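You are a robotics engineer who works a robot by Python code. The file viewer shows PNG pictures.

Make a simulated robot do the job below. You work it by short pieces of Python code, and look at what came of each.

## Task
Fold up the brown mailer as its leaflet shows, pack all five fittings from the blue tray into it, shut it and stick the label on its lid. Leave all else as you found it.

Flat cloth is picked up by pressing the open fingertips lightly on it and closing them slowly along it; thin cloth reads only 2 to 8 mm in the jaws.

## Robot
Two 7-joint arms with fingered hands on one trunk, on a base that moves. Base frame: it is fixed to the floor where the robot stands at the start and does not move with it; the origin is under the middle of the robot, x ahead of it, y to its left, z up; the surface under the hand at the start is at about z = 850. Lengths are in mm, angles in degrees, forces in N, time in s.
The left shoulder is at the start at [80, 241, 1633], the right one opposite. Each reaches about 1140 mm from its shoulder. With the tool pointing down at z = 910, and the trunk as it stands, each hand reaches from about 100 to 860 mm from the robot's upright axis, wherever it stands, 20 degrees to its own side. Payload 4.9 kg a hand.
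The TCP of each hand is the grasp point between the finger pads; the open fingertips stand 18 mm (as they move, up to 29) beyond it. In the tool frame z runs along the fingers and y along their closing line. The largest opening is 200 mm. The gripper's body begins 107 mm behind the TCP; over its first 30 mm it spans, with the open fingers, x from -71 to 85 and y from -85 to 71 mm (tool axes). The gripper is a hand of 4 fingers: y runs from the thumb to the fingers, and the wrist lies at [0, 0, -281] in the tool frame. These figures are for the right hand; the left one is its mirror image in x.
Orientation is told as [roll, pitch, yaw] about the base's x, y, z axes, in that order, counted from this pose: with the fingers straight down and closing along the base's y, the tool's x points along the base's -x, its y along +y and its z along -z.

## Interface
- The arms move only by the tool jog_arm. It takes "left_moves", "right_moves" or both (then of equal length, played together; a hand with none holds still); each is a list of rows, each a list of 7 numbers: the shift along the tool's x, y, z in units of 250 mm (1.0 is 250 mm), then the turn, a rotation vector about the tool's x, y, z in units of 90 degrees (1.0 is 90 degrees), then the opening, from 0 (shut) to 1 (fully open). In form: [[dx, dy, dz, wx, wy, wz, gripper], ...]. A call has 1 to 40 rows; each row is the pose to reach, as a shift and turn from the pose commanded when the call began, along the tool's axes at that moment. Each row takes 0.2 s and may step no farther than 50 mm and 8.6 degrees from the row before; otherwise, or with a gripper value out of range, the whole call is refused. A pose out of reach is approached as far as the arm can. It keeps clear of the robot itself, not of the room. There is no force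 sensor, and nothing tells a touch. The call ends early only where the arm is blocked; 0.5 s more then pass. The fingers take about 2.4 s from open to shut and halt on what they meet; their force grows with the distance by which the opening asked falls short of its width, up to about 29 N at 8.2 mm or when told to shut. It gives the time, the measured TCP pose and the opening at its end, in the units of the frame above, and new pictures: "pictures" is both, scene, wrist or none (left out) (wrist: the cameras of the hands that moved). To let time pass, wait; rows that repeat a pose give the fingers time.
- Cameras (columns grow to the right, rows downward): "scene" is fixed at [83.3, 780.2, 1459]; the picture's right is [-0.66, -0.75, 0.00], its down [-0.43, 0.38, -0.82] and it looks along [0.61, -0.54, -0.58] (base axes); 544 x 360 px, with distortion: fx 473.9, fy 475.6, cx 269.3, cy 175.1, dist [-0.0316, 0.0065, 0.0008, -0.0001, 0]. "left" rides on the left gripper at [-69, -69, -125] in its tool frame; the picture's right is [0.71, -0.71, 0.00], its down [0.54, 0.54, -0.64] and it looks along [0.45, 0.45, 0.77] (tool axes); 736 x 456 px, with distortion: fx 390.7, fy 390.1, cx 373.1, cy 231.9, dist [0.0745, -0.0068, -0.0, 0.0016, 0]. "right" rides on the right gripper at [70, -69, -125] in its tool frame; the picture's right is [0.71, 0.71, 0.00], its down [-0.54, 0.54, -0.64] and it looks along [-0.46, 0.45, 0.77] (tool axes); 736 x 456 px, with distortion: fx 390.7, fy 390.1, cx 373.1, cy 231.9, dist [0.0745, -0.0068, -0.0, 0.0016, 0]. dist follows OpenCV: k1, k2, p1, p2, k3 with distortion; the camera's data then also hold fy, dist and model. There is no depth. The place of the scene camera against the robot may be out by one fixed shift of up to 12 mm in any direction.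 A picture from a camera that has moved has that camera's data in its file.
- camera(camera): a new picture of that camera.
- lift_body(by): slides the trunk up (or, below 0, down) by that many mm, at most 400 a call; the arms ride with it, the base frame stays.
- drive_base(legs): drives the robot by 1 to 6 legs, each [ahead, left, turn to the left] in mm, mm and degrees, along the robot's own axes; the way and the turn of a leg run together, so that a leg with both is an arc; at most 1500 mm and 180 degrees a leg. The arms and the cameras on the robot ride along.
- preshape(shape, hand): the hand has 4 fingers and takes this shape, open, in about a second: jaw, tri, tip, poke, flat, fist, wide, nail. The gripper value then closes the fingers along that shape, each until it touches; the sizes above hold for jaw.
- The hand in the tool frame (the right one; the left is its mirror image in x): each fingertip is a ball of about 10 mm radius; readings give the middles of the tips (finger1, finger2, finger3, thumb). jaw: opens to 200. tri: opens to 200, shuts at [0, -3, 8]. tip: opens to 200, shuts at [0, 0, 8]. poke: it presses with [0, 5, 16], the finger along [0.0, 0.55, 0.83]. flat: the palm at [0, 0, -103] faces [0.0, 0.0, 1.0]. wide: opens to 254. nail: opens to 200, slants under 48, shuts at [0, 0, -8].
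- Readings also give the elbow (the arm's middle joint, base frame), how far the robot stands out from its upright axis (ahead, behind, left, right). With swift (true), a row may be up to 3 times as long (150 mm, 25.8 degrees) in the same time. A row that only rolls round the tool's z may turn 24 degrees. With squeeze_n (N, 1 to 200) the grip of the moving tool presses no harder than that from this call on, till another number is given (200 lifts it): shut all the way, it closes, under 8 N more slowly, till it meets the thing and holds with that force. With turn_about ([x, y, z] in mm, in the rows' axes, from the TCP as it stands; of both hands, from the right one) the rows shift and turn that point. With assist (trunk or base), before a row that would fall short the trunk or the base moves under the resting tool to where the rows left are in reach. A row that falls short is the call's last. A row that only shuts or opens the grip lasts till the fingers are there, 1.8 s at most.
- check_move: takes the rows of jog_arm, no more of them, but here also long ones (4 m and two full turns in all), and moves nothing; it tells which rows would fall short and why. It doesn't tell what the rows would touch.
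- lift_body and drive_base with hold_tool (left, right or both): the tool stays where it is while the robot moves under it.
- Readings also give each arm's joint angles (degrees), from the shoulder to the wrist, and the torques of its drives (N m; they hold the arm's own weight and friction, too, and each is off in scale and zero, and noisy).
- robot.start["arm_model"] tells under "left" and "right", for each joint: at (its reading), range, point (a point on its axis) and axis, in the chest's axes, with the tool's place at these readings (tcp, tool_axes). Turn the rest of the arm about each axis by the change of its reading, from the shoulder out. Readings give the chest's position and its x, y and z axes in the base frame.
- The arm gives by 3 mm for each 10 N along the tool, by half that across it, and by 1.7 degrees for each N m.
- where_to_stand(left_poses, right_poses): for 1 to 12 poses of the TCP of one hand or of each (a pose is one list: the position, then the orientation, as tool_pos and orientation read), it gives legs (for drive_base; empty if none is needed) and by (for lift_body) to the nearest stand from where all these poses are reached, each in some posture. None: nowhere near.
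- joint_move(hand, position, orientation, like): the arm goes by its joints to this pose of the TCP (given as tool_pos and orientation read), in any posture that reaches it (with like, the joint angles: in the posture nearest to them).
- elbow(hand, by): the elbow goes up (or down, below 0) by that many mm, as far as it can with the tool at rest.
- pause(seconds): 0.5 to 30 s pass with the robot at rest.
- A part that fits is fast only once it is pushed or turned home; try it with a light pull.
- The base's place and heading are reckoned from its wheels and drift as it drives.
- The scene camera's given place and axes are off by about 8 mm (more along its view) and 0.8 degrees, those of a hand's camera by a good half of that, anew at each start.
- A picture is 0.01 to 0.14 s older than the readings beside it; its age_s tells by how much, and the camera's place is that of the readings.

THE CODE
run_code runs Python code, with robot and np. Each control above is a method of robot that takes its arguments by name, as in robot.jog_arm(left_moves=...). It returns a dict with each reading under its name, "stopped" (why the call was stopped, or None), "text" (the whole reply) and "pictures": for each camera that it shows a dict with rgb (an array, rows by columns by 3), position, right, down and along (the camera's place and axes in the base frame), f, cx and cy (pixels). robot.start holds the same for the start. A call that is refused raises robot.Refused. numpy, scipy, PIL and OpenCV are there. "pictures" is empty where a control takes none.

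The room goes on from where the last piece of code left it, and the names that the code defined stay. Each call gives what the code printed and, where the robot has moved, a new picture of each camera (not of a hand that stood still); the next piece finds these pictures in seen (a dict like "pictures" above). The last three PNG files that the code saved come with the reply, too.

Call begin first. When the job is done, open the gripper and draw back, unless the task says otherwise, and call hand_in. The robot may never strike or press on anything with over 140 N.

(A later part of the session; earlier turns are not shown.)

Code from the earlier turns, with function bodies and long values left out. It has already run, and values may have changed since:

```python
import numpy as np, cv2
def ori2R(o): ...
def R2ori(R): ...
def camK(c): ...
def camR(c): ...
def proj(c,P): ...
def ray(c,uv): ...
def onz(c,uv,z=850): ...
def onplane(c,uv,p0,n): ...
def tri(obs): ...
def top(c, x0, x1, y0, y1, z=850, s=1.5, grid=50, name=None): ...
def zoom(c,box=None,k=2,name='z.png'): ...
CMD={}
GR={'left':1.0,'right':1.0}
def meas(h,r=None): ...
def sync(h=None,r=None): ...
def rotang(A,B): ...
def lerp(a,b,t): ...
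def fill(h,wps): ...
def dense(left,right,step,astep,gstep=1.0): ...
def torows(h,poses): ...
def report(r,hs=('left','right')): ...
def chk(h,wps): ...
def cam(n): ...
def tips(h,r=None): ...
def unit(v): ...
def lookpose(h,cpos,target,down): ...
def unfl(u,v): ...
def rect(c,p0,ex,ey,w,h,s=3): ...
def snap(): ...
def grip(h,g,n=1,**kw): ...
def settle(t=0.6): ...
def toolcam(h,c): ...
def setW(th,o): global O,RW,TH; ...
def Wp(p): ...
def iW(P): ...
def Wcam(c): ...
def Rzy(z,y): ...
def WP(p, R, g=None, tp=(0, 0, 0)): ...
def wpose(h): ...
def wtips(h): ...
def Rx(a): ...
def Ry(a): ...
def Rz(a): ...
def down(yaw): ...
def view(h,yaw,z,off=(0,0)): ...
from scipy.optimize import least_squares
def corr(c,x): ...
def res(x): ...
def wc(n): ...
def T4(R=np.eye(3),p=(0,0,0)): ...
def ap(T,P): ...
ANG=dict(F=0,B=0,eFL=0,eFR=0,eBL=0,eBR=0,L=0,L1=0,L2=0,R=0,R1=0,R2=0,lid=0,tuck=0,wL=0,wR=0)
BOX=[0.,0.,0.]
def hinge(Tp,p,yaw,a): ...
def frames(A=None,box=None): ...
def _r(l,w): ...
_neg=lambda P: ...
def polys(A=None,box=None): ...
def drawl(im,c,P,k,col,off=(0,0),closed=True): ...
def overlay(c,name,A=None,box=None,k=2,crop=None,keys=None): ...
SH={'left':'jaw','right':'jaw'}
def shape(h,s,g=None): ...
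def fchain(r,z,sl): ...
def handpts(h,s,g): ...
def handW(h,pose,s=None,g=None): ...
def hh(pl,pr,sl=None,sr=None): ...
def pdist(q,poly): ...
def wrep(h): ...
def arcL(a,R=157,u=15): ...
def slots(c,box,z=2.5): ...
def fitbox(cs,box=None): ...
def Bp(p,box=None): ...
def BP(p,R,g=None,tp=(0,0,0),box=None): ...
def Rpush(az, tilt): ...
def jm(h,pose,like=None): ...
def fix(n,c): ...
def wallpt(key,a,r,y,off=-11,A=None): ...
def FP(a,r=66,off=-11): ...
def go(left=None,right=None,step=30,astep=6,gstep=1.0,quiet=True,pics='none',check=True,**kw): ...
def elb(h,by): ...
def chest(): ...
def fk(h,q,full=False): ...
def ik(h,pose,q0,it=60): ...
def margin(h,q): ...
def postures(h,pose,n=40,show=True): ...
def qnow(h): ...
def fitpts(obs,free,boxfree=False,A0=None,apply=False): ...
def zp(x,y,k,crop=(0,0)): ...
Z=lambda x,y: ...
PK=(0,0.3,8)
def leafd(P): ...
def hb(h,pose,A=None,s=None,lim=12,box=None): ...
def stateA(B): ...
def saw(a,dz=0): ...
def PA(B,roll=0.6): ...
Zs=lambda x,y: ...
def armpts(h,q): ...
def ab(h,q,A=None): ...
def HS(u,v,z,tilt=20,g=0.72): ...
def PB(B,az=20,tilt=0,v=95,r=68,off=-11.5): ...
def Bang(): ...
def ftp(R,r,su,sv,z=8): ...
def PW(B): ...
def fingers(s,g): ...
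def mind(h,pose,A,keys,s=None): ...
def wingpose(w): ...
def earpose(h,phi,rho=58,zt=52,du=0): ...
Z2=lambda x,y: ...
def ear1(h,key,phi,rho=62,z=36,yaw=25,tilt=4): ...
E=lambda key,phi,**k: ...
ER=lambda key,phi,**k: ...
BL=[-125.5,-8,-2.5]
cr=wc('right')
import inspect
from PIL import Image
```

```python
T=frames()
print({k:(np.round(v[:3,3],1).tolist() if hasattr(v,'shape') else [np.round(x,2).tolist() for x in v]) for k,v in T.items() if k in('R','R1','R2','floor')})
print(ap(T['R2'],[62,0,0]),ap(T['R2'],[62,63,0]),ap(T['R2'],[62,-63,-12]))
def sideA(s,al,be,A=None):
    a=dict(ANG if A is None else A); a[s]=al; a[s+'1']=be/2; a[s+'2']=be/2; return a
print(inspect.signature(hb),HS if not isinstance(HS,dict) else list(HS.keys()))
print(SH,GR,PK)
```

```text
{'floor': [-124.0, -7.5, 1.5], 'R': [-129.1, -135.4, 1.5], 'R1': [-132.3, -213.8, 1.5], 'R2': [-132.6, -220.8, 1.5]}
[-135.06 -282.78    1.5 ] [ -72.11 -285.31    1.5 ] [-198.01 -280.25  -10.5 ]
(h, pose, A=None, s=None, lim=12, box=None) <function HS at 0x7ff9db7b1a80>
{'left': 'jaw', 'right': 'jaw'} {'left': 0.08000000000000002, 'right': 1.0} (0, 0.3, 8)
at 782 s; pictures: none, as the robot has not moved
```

```python
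seq=[(0,0),(7,4),(15,8),(30,16),(45,22),(60,28),(75,38),(86,55),(90,75)]
Rp=Rz(BOX[2])@Rpush(90,45)
def thumbpose(s,al,be,d=62,y=-63,R=Rp,off=-11.5):
    T=frames(sideA(s,al,be)); p=ap(T[s+'2'],[d,y,off]); return WP(p,R,1.0,PK),p
for al,be in seq:
    ps,p=thumbpose('R',al,be)
    print(al,be,p.round(0),hb('right',ps,sideA('R',al,be),'poke'),hh(CMD['left']+(GR['left'],),ps,'jaw','poke'))
pre=[WP([-215,-330,60],Rp,1.0,PK),WP([-240,-282,30],Rp,1.0,PK),WP([-240,-282,-18],Rp,1.0,PK),WP([-198,-280,-18],Rp,1.0,PK)]
for ps in pre: print(hb('right',ps,None,'poke'))
print(chk('right',pre+[thumbpose('R',*x)[0] for x in seq]))
```

```text
0 0 [-198. -280.  -10.] ['R2:f4.2 -2', 'table:f4.2 -20'] (247, 'body', 'f2.0')
7 4 [-198. -281.   13.] ['R2:f4.2 0', 'table:f4.2 2'] (245, 'body', 'f2.0')
15 8 [-198. -277.   38.] ['R2:f4.2 0'] (242, 'body', 'f2.0')
30 16 [-197. -258.   82.] ['R2:f4.2 0'] (226, 'body', 'f2.1')
45 22 [-196. -227.  115.] ['R2:f4.2 0'] (202, 'body', 'f2.1')
60 28 [-194. -188.  138.] ['R2:f4.2 0'] (172, 'body', 'f2.1')
75 38 [-192. -139.  146.] ['R2:f4.2 0'] (128, 'body', 'f4.2')
86 55 [-191.  -95.  134.] ['R2:f4.2 0'] (89, 'body', 'f4.2')
90 75 [-190.  -72.  113.] ['R2:f4.2 0'] (66, 'body', 'f2.1')
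[]
[]
['R2:f3.1 11', 'table:f4.2 -28']
['R2:f3.1 8', 'R2:f4.2 5', 'table:f4.2 -28']
every row is in reach
right fingertips at the last pose, as now bent (base frame): [[281.0, -116.0, 960.0], [376.0, -20.0, 1038.0], [498.0, -78.0, 961.0], [403.0, -174.0, 883.0]]
{'stopped': None, 'text': 'every row is in reach\nright fingertips at the last pose, as now bent (base frame): [[281.0, -116.0, 960.0], [376.0, -20.0, 1038.0], [498.0, -78.0, 961.0], [403.0, -174.0, 883.0]]', 'every row is in reach': '', 'right fingertips at the last pose, as now bent (base frame)': [[281.0, -116.0, 960.0], [376.0, -20.0, 1038.0], [498.0, -78.0, 961.0], [403.0, -174.0, 883.0]], 'pictures': {}}
at 782 s; pictures: scene
```

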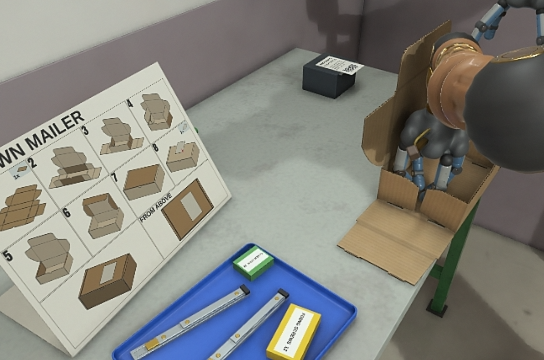

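```python
go(right=[BP([-20,-380,200],down(45),1.0)])
shape('right','poke',1.0)
go(right=[WP([-230,-330,90],Rp,1.0,PK),WP([-240,-282,30],Rp,1.0,PK),WP([-236,-282,-16],Rp,1.0,PK)])
settle(0.5); wrep('right')
```

```text
right meas [-237.3 -288.7  -12.4] cmd [-236.2 -287.9  -10.6] 0.5deg w 0.0 tips [[-273.1, -315.0, 15.3], [-237.6, -291.9, 39.2], [-204.9, -316.6, 15.9], [-237.3, -282.4, -17.5]]
at 790 s; pictures: scene, right
```

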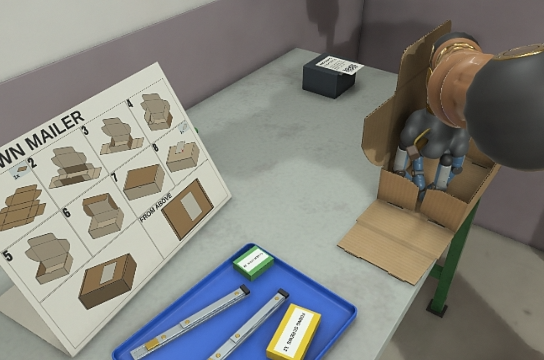

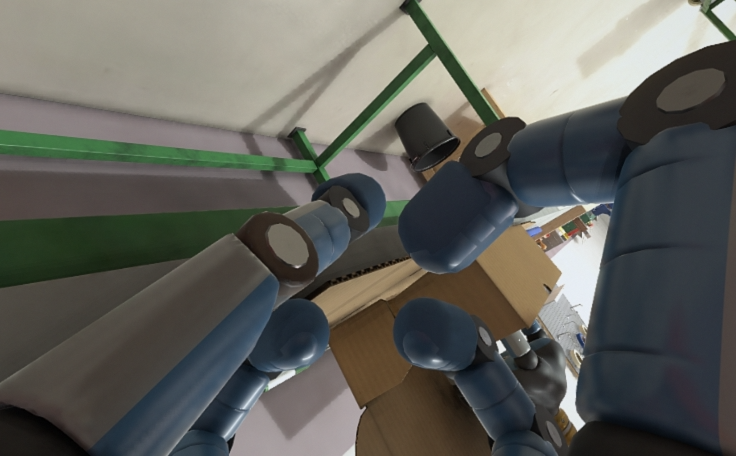

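```python
go(right=[WP([-199,-280,-15],Rp,1.0,PK)],step=15)
settle(0.5); wrep('right')
go(right=[thumbpose('R',*x)[0] for x in seq[:4]],step=12)
settle(0.5); wrep('right'); wrep('left')
```

```text
right meas [-201.6 -287.3   -9.8] cmd [-199.2 -285.9   -9.6] 0.4deg w 0.0 tips [[-237.4, -313.6, 17.9], [-201.8, -290.5, 41.8], [-168.9, -315.8, 18.2], [-201.6, -281.0, -14.9]]
right meas [-198.5 -265.1   86.7] cmd [-197.3 -263.5   87.1] 0.2deg w 0.0 tips [[-234.1, -291.6, 114.4], [-198.5, -268.4, 138.3], [-164.8, -292.4, 113.8], [-198.6, -258.8, 81.7]]
left meas [-104.1   52.3   22.3] cmd [-104.9   51.2   16. ] 0.2deg w 17.0 tips [[-115.9, 65.3, 14.0], [-117.7, 40.4, 14.2], [-91.5, 39.0, 14.6], [-90.8, 64.2, 13.6]]
at 794 s; pictures: scene, right
```

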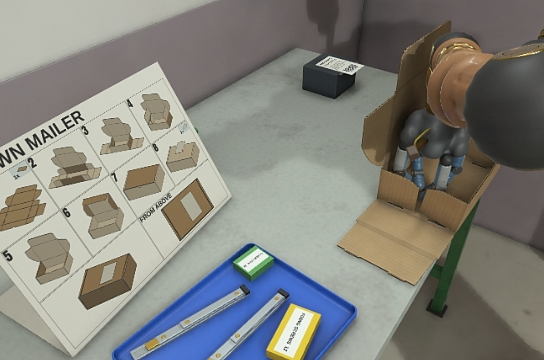

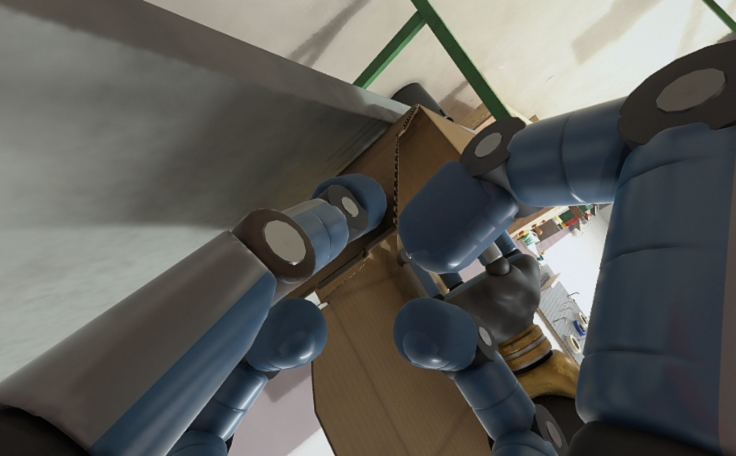

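```python
c=fix('right',seen['right'])
overlay(c,'/tmp/o.png',sideA('R',30,16),k=2)
```

```text
at 794 s; pictures: o.png
```

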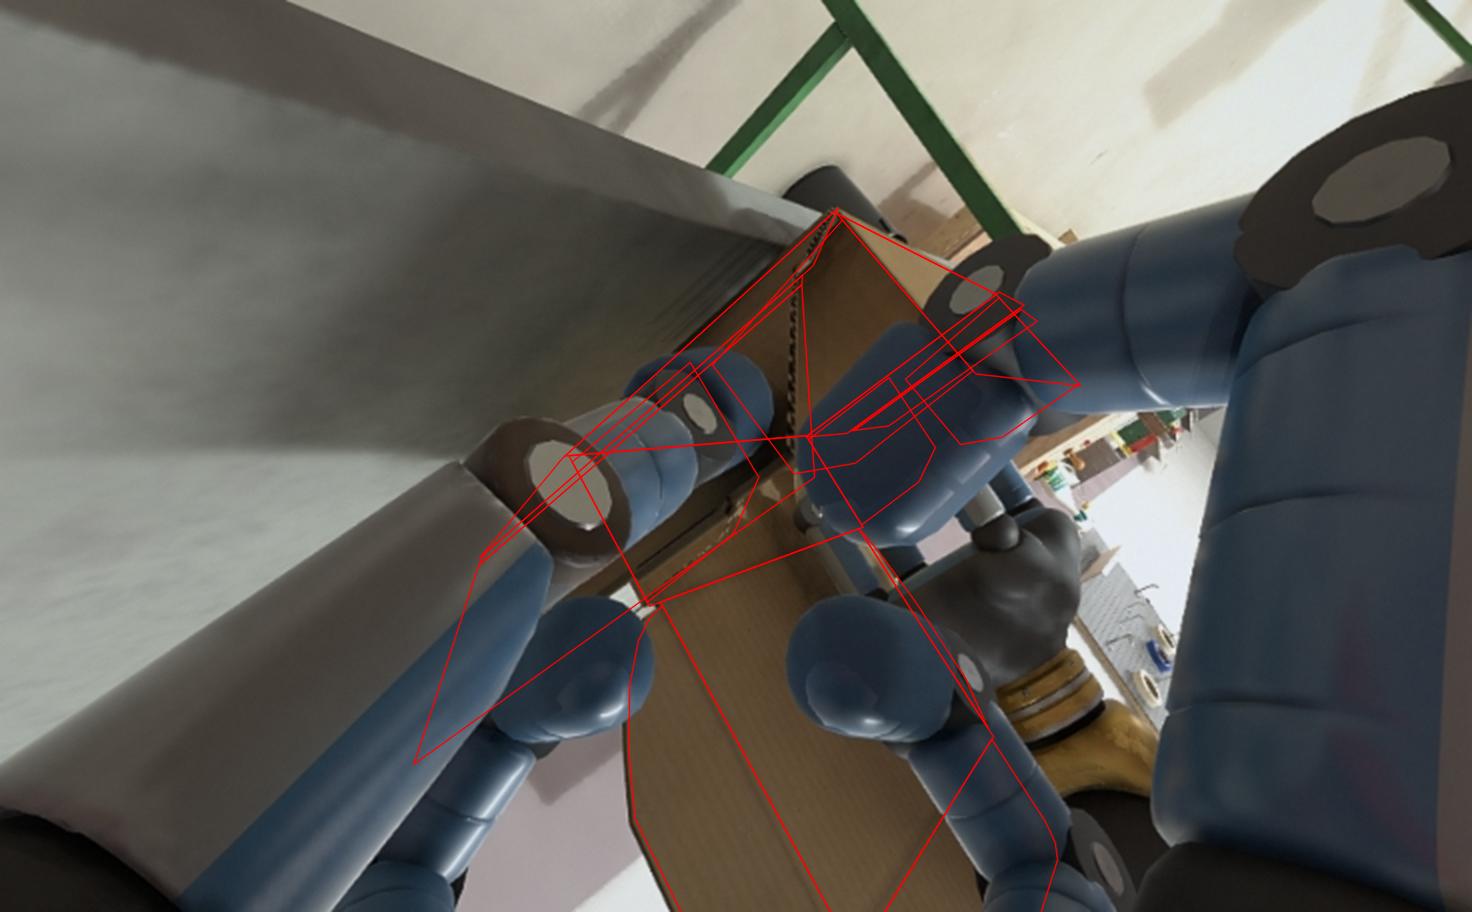

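```python
go(right=[thumbpose('R',al,be,y=y)[0] for al,be,y in [(38,19,-60),(45,22,-58),(52,25,-55),(60,28,-55),(68,33,-55),(75,38,-55)]],step=12)
settle(0.5); wrep('right'); wrep('left')
c=wc('right'); overlay(c,'/tmp/o.png',sideA('R',75,38),k=2)
c=wc('left'); overlay(c,'/tmp/o2.png',sideA('R',75,38),k=2)
```

```text
right meas [-186.3 -146.2  150.6] cmd [-184.6 -145.2  151.3] 0.2deg w 0.0 tips [[-221.9, -172.8, 178.3], [-186.3, -149.6, 202.2], [-152.6, -173.6, 177.7], [-186.4, -140.0, 145.6]]
left meas [-104.    52.4   22.5] cmd [-104.9   51.2   16. ] 0.2deg w 15.7 tips [[-115.8, 65.5, 14.2], [-117.5, 40.6, 14.4], [-91.3, 39.2, 14.8], [-90.6, 64.4, 13.8]]
at 798 s; pictures: scene, right, o.png, o2.png
```

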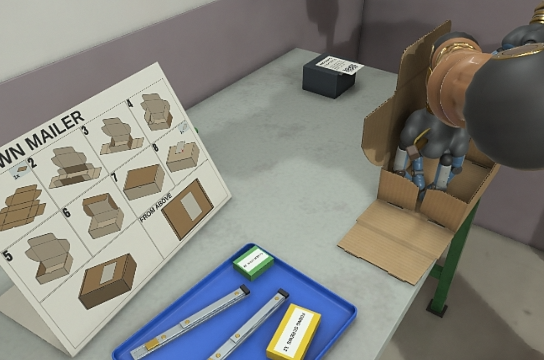

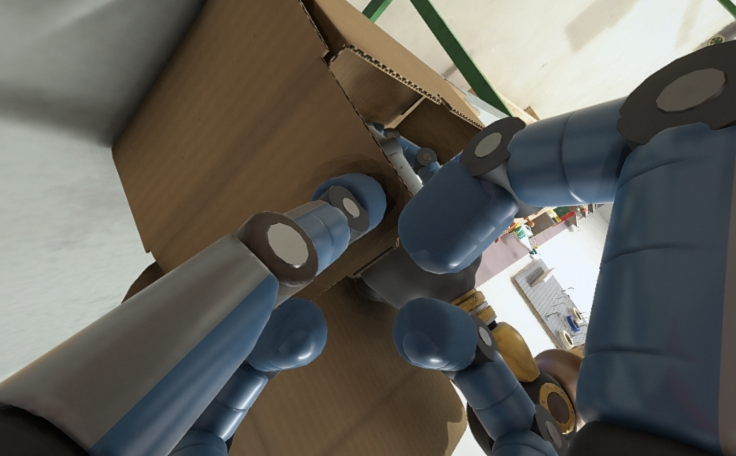

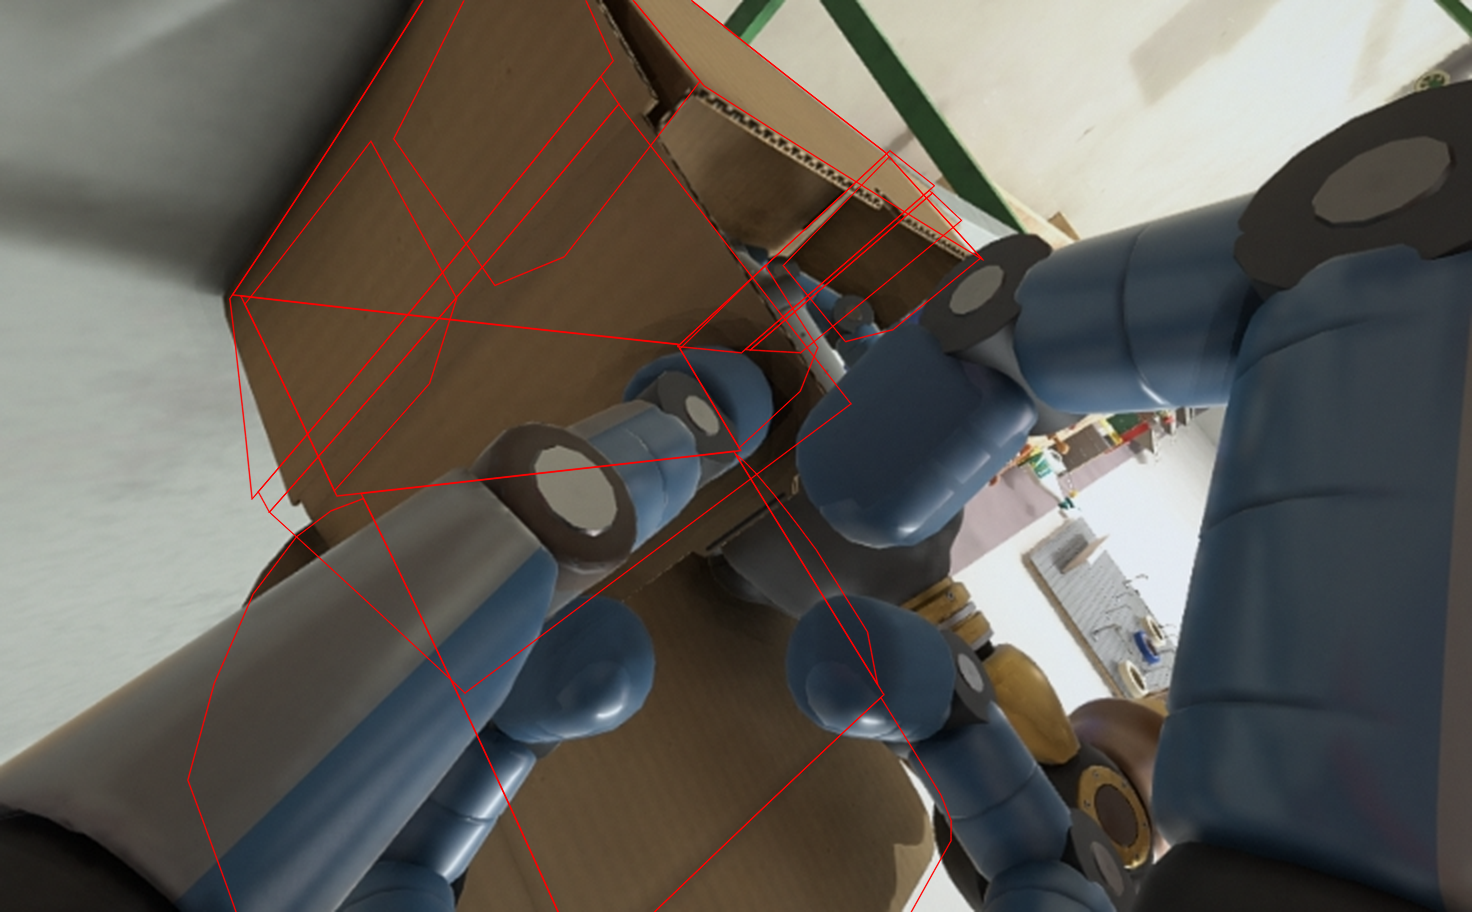

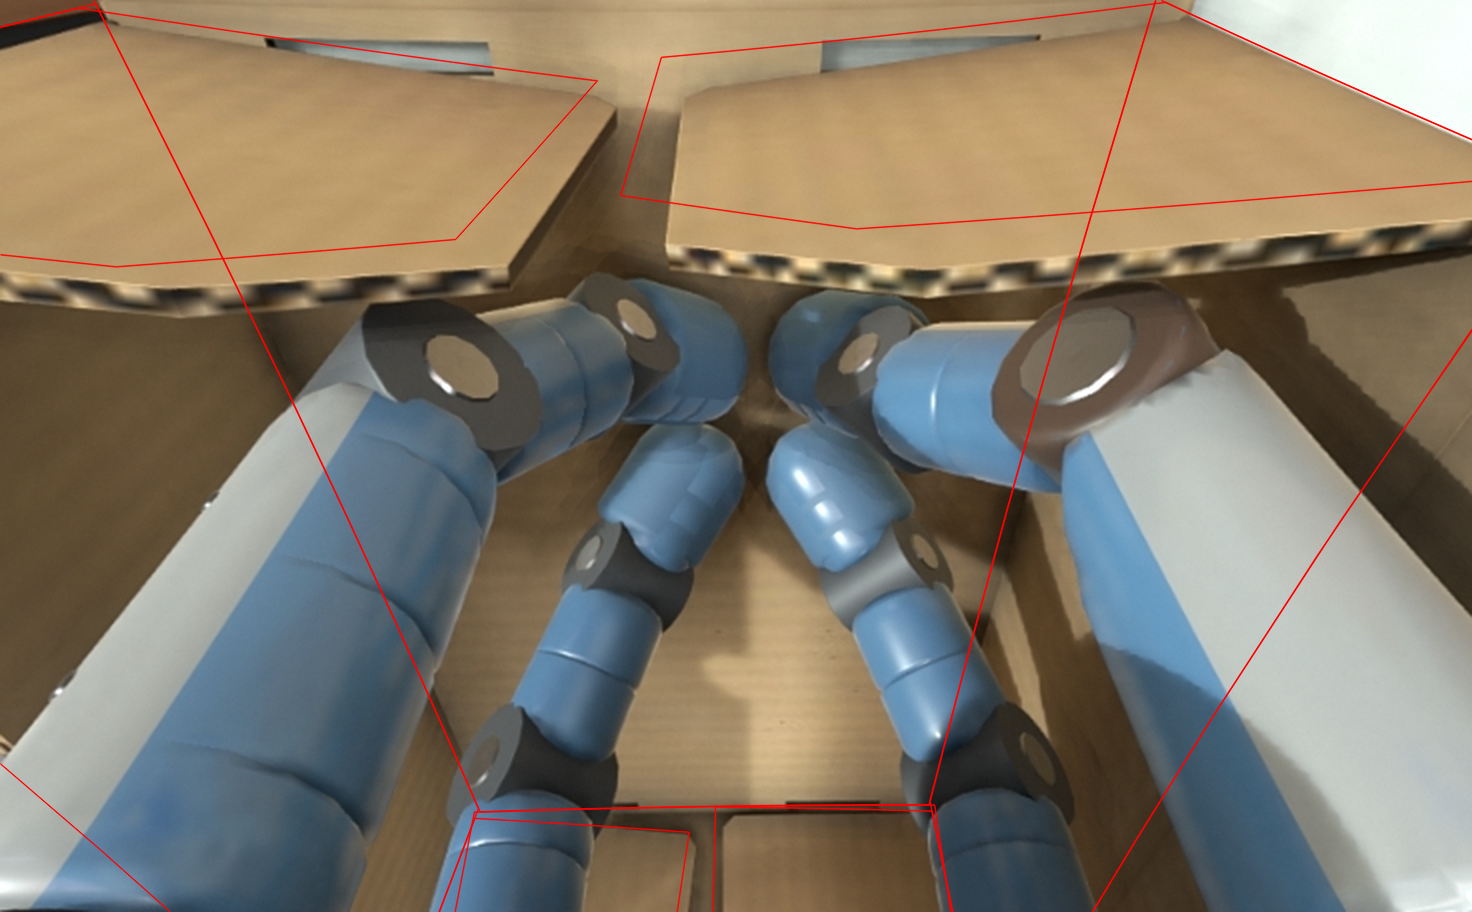

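```python
c=wc('right')
x=fitpts([(c,'R',(78.5,81),np.array([290,503])/2),(c,'R',(78.5,-81),np.array([652,100])/2)],['R'],A0={'R':80})
ps=[]
for al,be,t in [(88,25,45),(90,35,45),(90,50,42),(90,65,38),(90,80,33),(90,95,28),(90,110,22),(90,120,18)]:
    R=Rz(BOX[2])@Rpush(90,t)
    q,p=thumbpose('R',al,be,y=-45,R=R,d=60); ps.append(q)
    print(al,be,p.round(0),hb('right',q,sideA('R',al,be),'poke'),hh(CMD['left']+(GR['left'],),q,'jaw','poke'))
print(chk('right',ps)['text'][:200])
```

```text
{'R': np.float64(83.4)} [] res 3.7
88 25 [-174. -122.  147.] ['R2:f4.2 0'] (105, 'body', 'f4.2')
90 35 [-173. -107.  142.] ['R2:f4.2 0'] (90, 'body', 'f4.2')
90 50 [-172.  -92.  134.] ['R2:f4.2 0'] (76, 'body', 'f2.1')
90 65 [-172.  -80.  122.] ['R2:f4.2 0'] (58, 'body', 'f2.1')
90 80 [-172.  -72.  107.] ['R2:f4.2 0'] (41, 'body', 'f2.1')
90 95 [-171.  -68.   91.] ['R2:f4.2 0'] (26, 'body', 'f2.1')
90 110 [-171.  -68.   74.] ['R2:f4.2 0'] (11, 'body', 'f2.0')
90 120 [-172.  -70.   63.] ['R1:f4.1 11', 'R2:f4.2 0'] (5, 'body', 'f2.1')
every row is in reach
right fingertips at the last pose, as now bent (base frame): [[376.0, -112.0, 956.0], [404.0, -74.0, 966.0], [444.0, -100.0, 955.0], [407.0, -92.0, 911.0]]
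every row is in reach
right fingertips at the last pose, as now bent (base frame): [[376.0, -112.0, 956.0], [404.0, -74.0, 966.0], [444.0, -100.0, 955.0], [407.0, -92.0, 911.0]]
at 798 s; pictures: scene
```

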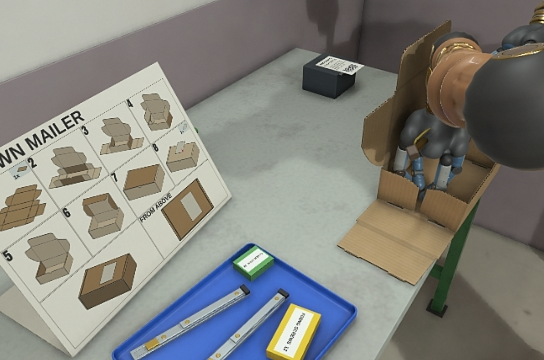

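```python
go(right=ps[:4],step=10)
settle(0.5); wrep('right'); wrep('left')
c=wc('right'); overlay(c,'/tmp/o.png',sideA('R',90,65),k=2)
c=wc('left'); overlay(c,'/tmp/o2.png',sideA('R',90,65),k=2)
```

```text
right meas [-173.   -87.2  126.7] cmd [-172.2  -85.5  127.8] 0.1deg w 0.0 tips [[-208.5, -110.2, 157.5], [-172.9, -84.4, 178.4], [-139.2, -111.1, 156.8], [-172.1, -81.4, 121.0]]
left meas [-104.    52.5   22.6] cmd [-104.9   51.2   16. ] 0.2deg w 15.5 tips [[-115.7, 65.6, 14.3], [-117.5, 40.7, 14.5], [-91.3, 39.3, 14.9], [-90.6, 64.4, 13.9]]
at 801 s; pictures: scene, right, o.png, o2.png
```

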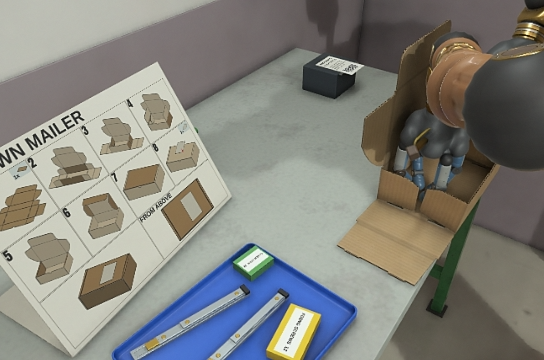

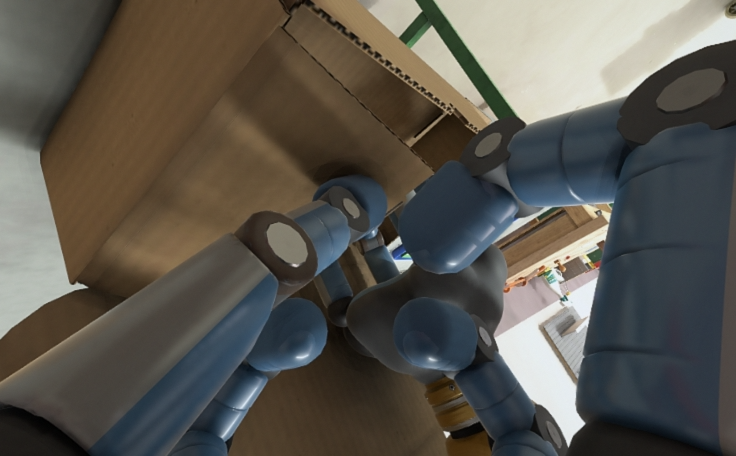

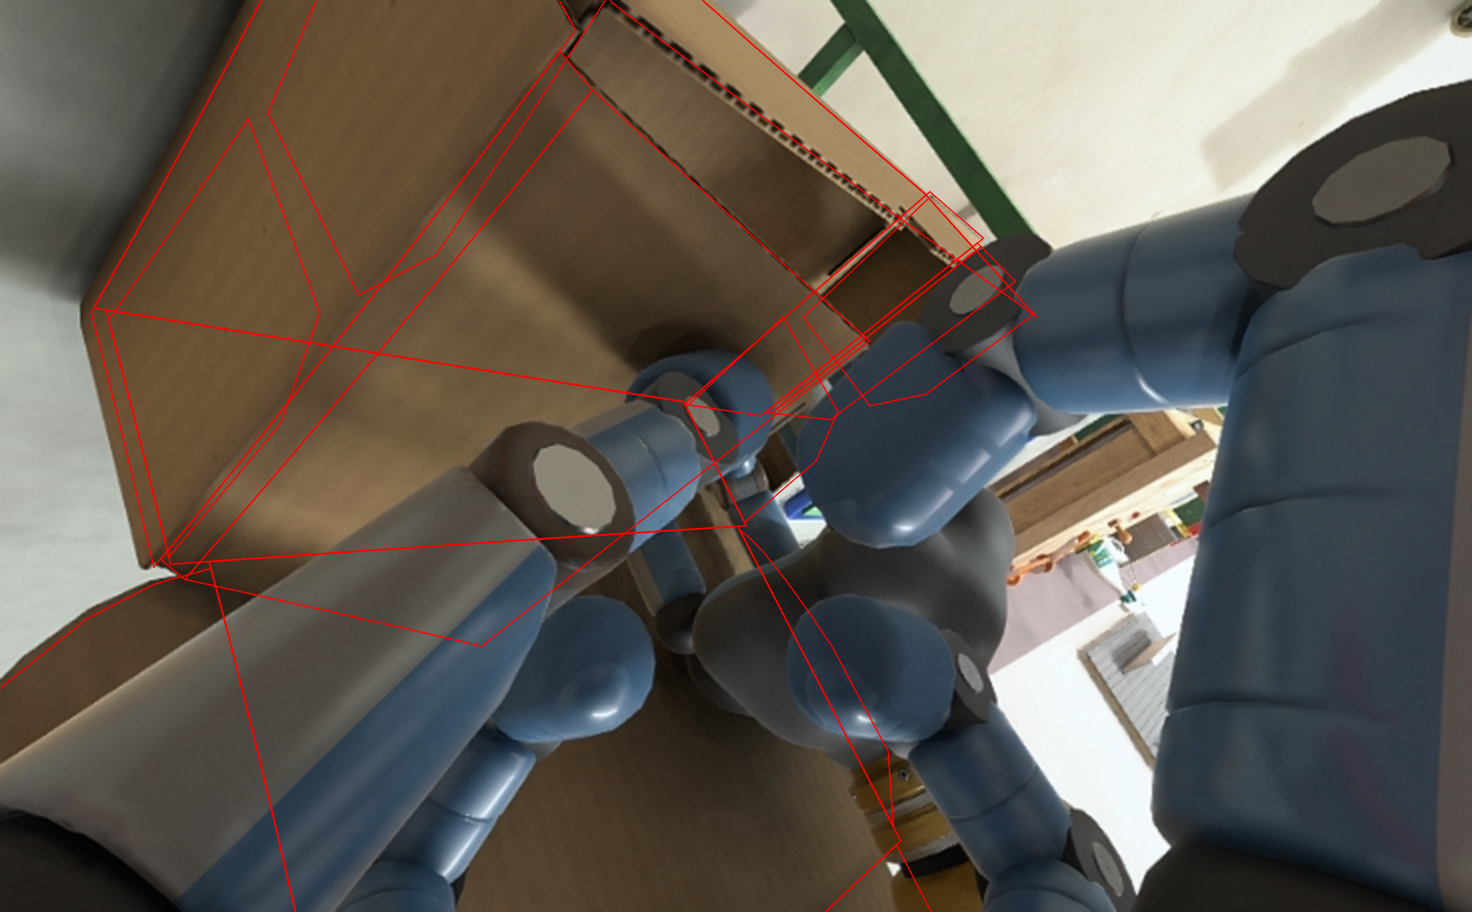

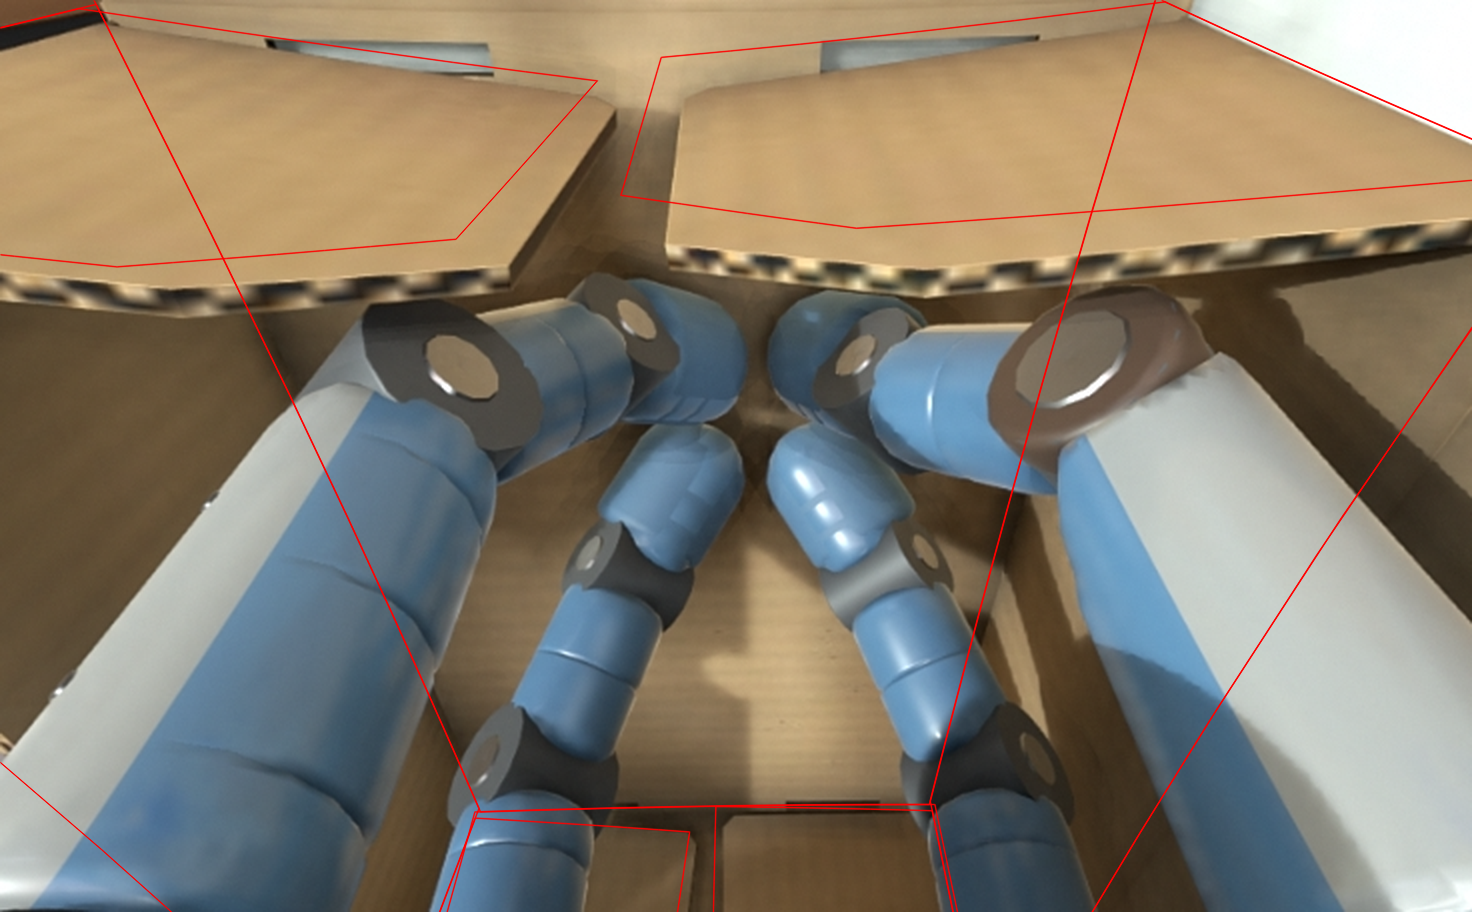

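```python
q90=thumbpose('R',90,92,y=-45,R=Rz(BOX[2])@Rpush(90,32),d=60)[0]
print(hh(CMD['left']+(GR['left'],),q90,'jaw','poke'))
go(right=[ps[4],q90],step=10)
settle(0.5); wrep('right')
c=wc('right'); overlay(c,'/tmp/o.png',sideA('R',90,92),k=2)
back=[ps[4],ps[3],ps[2]]+[thumbpose('R',al,be,y=-45,d=60)[0] for al,be in [(80,45),(70,42),(60,40),(50,36),(40,30)]]
go(right=back,step=20)
settle(0.5); wrep('right')
```

```text
(33, 'body', 'f2.1')
right meas [-173.3  -72.7   99.9] cmd [-171.7  -72.7  100.9] 0.2deg w 0.0 tips [[-208.7, -92.6, 133.1], [-172.9, -64.7, 151.0], [-139.4, -93.5, 132.0], [-173.5, -68.5, 93.2]]
right meas [-179.9 -235.5  115.8] cmd [-178.2 -234.9  115.6] 0.1deg w 0.0 tips [[-215.7, -262.0, 143.4], [-180.2, -239.0, 167.4], [-146.3, -262.9, 143.0], [-180.0, -229.9, 110.2]]
at 806 s; pictures: scene, right, o.png
```

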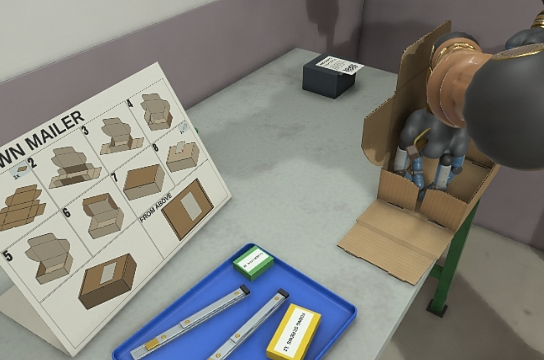

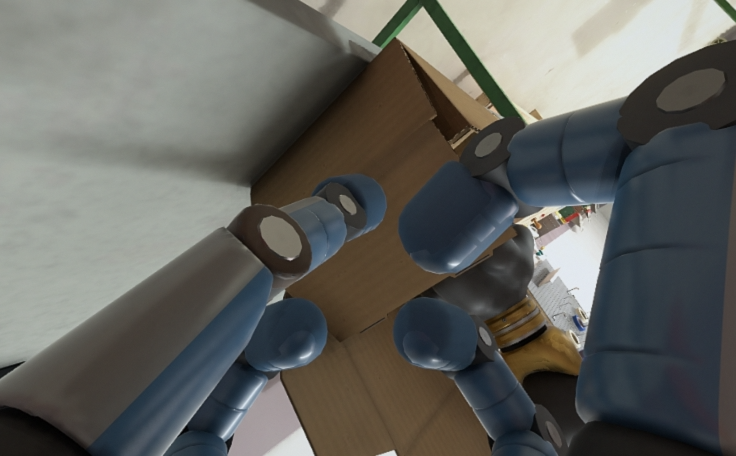

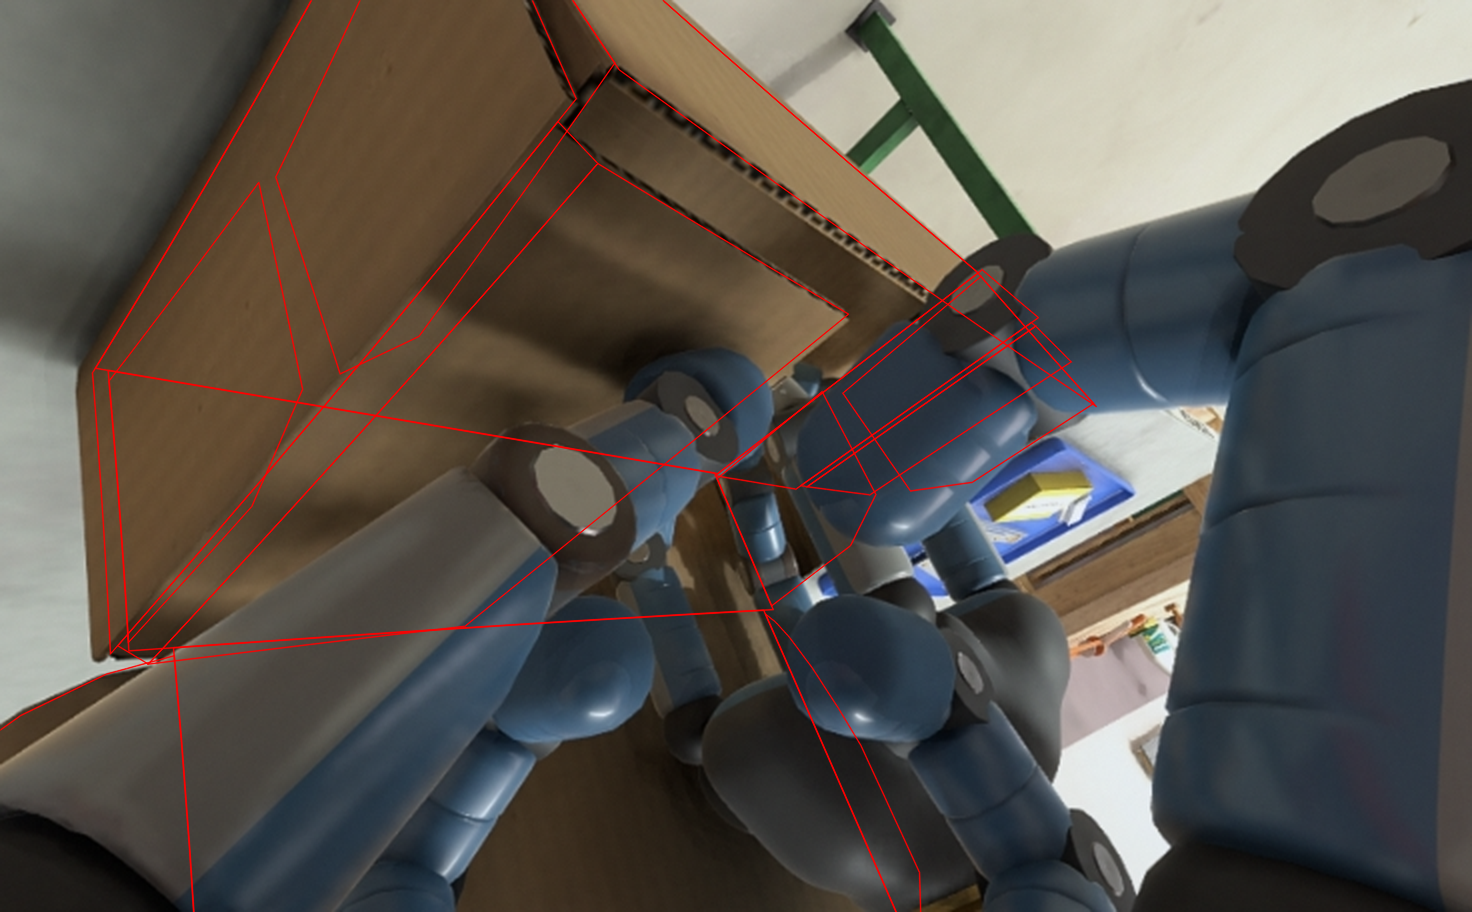

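```python
go(right=[WP([-170,-300,140],Rp,1.0,PK),BP([-10,-350,190],down(45),1.0)])
shape('right','jaw',1.0)
settle(.5)
c=wc('right'); overlay(c,'/tmp/o.png',sideA('R',55,40),k=2)
```

```text
at 813 s; pictures: scene, right, o.png
```

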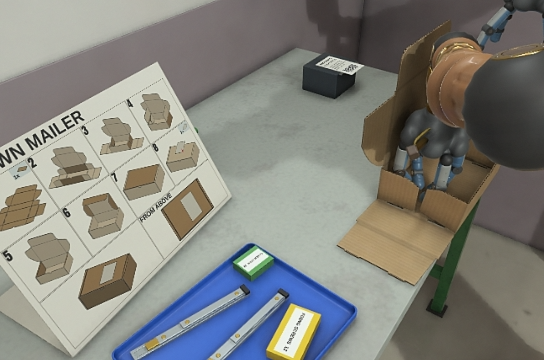

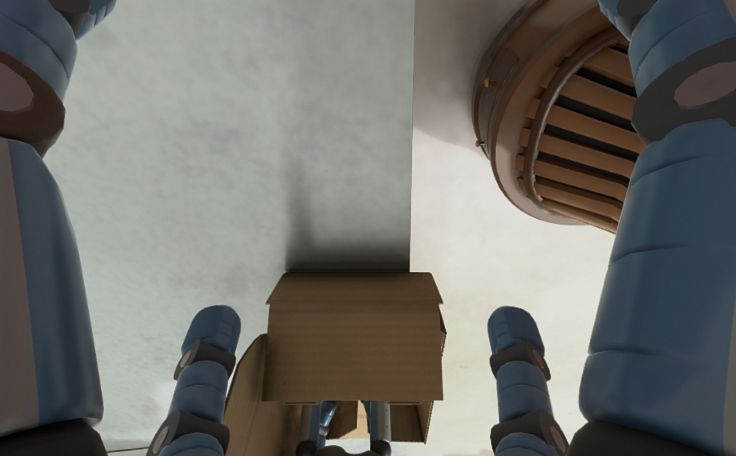

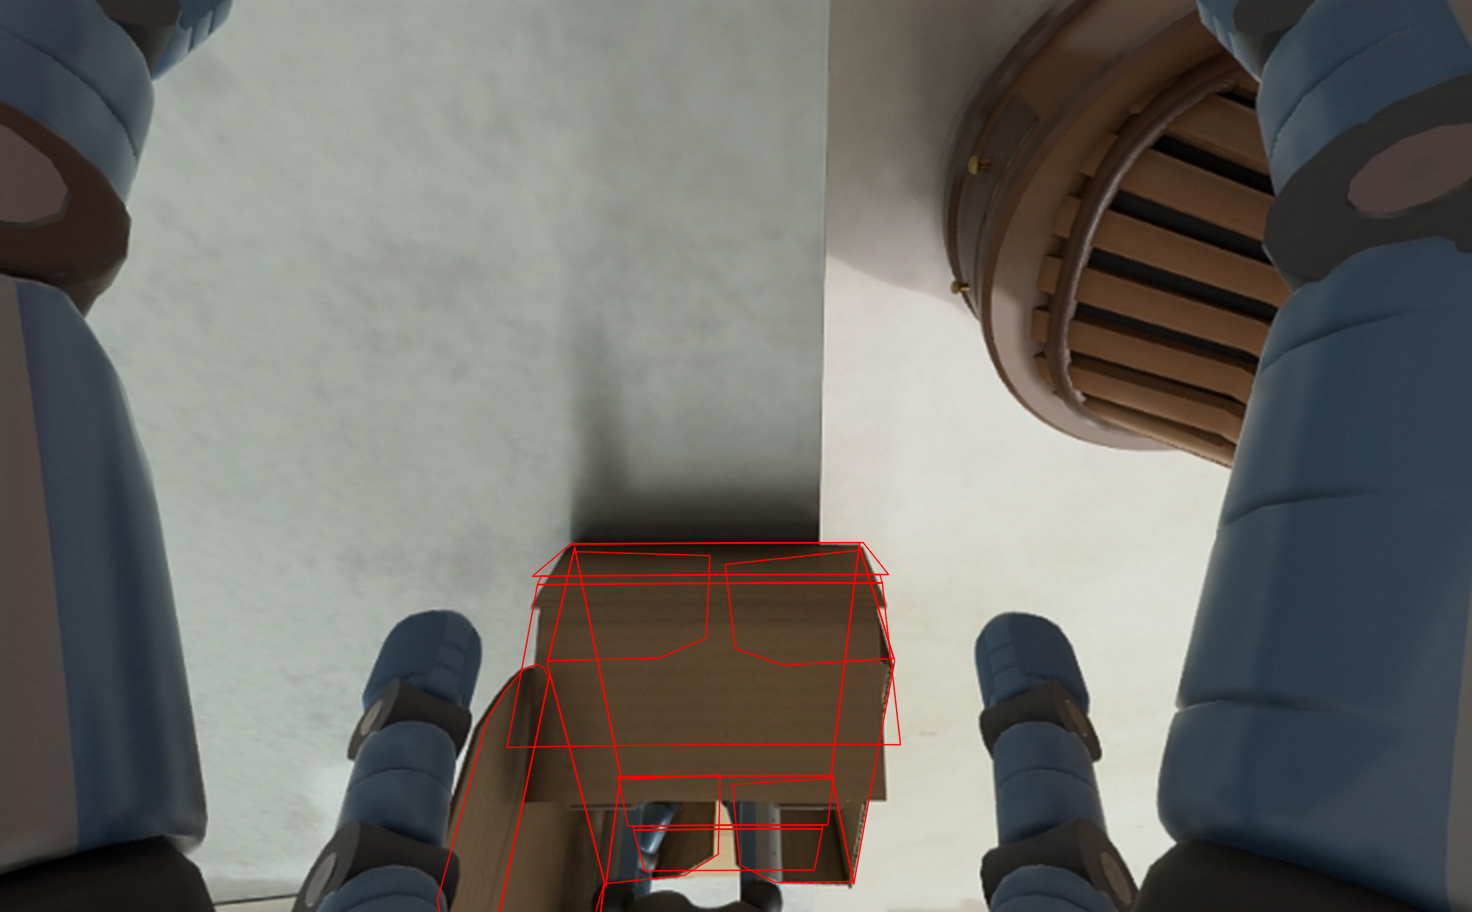

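```python
c=wc('right')
def fitside(s,obs,a0=(60,50)):
    def f(x):
        T=frames(sideA(s,*x)); return np.concatenate([proj(c,ap(T[k],[p[0],p[1],0]))-np.array(uv) for c,k,p,uv in obs])
    r=least_squares(f,a0); print(r.x.round(1),r.fun.round(1)); return r.x
al,be=fitside('R',[(c,'R',(78.5,81),(265.5,303.5)),(c,'R',(78.5,-81),(443.5,302.5)),(c,'R2',(76.5,76),(262.5,400.5)),(c,'R2',(76.5,-76),(443,400))])
ANG.update(R=al,R1=be/2,R2=be/2)
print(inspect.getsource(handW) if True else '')
```

```text
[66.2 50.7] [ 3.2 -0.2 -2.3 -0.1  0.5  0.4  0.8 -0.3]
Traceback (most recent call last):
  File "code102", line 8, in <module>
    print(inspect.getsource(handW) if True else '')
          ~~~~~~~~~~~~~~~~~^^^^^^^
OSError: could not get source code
at 813 s; pictures: none, as the robot has not moved
```

```python
def Rj(s,t):
    return Rx(t)@down(45) if s=='R' else Rx(-t)@down(-225)
def jawin(s,w,z,t,g,u=-5,box=None,which=1):
    # inner (which=1) / outer (which=-1) / centre (0) pair centre at outward distance w and height z
    sg=-1 if s=='R' else 1
    R=Rj(s,t); R0=Rj(s,0); e=R0.T@np.array([0,-sg,0.]); r=(10+100*g)/np.sqrt(2)
    return BP([u,sg*w,z],R,g,e*r*which+np.array([0,0,8.]),box=box)
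def panelball(s,al,be,d):
    T=frames(sideA(s,al,be),[0,0,0]); p=ap(T[s+'2'],[d,0,-11.5]); return abs(p[1]),p[2]
P3=[]
for al,be,d,t in [(66,51,58,25),(78,53,58,25),(88,57,56,22),(90,70,55,17),(90,85,54,12),(90,100,53,10),(90,110,55,10),(90,120,59,10),(90,130,65,10),(90,136,70,10)]:
    w,z=panelball('R',al,be,d); q=jawin('R',w,z,t,0.42); P3.append(q)
    print(al,be,round(w),round(z),'outer',round(w+73.5*np.cos(np.radians(t))),round(z-73.5*np.sin(np.radians(t))),hb('right',q,sideA('R',al,be),'jaw'),hh(CMD['left']+(GR['left'],),q,'jaw','jaw'))
print(chk('right',P3)['text'][:100])
```

```text
66 51 144 137 outer 210 106 ['R2:f2.2 0', 'R2:f3.2 0'] (123, 'body', 'f3.2')
78 53 113 136 outer 180 105 ['R2:f2.2 0', 'R2:f3.2 0'] (92, 'body', 'f3.2')
88 57 88 128 outer 156 100 ['R2:f2.2 0', 'R2:f3.2 0'] (68, 'body', 'f3.2')
90 70 76 115 outer 147 94 ['R:f1.2 12', 'R:f4.2 12', 'R1:f1.2 12', 'R1:f4.2 12', 'R2:f2.2 0', 'R2:f3.2 0'] (56, 'body', 'f3.1')
90 85 70 101 outer 142 86 ['eFR:f1.2 8', 'eBR:f4.2 11', 'R:f1.2 4', 'R:f4.2 4', 'R1:f1.2 4', 'R1:f4.2 4', 'R2:f1.2 8', 'R2:f2.2 0', 'R2:f3.2 0', 'R2:f4.2 8', 'wR:body 12'] (46, 'body', 'f3.1')
90 100 68 87 outer 141 74 ['eFR:f1.2 6', 'eBR:f4.2 7', 'R:f1.2 2', 'R:f4.2 2', 'R1:f1.2 3', 'R1:f4.2 3', 'R2:f1.2 10', 'R2:f2.2 0', 'R2:f3.2 0', 'R2:f4.2 10'] (41, 'body', 'f3.1')
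90 110 67 76 outer 139 63 ['eFR:f1.2 4', 'eBR:f4.2 5', 'R:f1.2 0', 'R:f4.2 0', 'R1:f1.2 6', 'R1:f4.2 6', 'R2:f2.2 0', 'R2:f3.2 0'] (39, 'body', 'f3.0')
90 120 65 64 outer 137 51 ['eFR:f1.2 2', 'eBR:f4.2 3', 'R:f1.2 -2', 'R:f4.2 -2', 'R1:f1.2 10', 'R1:f4.2 10', 'R2:f2.2 0', 'R2:f3.2 0'] (38, 'body', 'f3.0')
90 130 64 50 outer 137 37 ['eFR:f1.2 2', 'eBR:f4.2 3', 'R:f1.2 -2', 'R:f4.2 -2', 'R2:f2.2 0', 'R2:f3.2 0'] (41, 'body', 'f3.0')
90 136 65 40 outer 137 27 ['eFR:f1.2 2', 'eBR:f4.2 3', 'R:f1.2 -2', 'R:f4.2 -2', 'R2:f2.2 0', 'R2:f3.2 0'] (45, 'body', 'f3.0')
every row is in reach
right fingertips at the last pose, as now bent (base frame): [[389.0, -209.0, 868.0], [363.0, -58.0, 895.0], [515.0, -33.0, 895.0], [542.0, -183.0, 868.0]]
every row is in reach
right fingertips at the last pose, as now bent (base frame): [[389.0, -209.0,
at 813 s; pictures: scene
```

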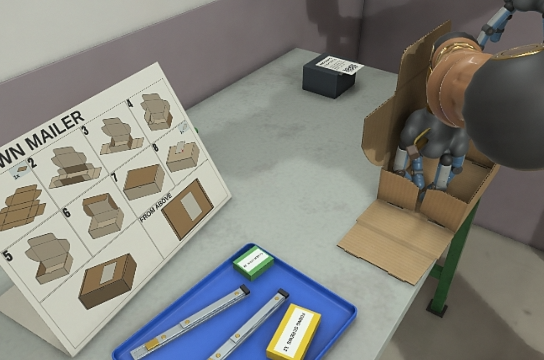

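```python
go(right=[jawin('R',230,175,15,0.42)])
grip('right',0.42); 
path=[(165,147,25),(144,137,25),(113,136,25),(88,128,22),(77,115,16),(72,101,11),(71,87,10)]
go(right=[jawin('R',w,z,t,0.42) for w,z,t in path],step=12)
settle(0.5); wrep('right'); wrep('left')
c=wc('right'); overlay(c,'/tmp/o.png',sideA('R',90,100),k=2)
```

```text
right meas [-134.  -114.9   86.5] cmd [-133.4 -115.8   88.5] 0.2deg w 83.6 tips [[-171.6, -148.3, 72.0], [-169.7, -75.6, 85.4], [-95.5, -78.3, 85.1], [-98.9, -151.1, 71.4]]
left meas [-104.6   50.7   22.7] cmd [-104.9   51.2   16. ] 0.1deg w 16.4 tips [[-116.9, 63.0, 14.5], [-116.7, 38.7, 14.5], [-92.5, 38.1, 14.0], [-91.4, 62.4, 14.5]]
at 820 s; pictures: scene, right, o.png
```

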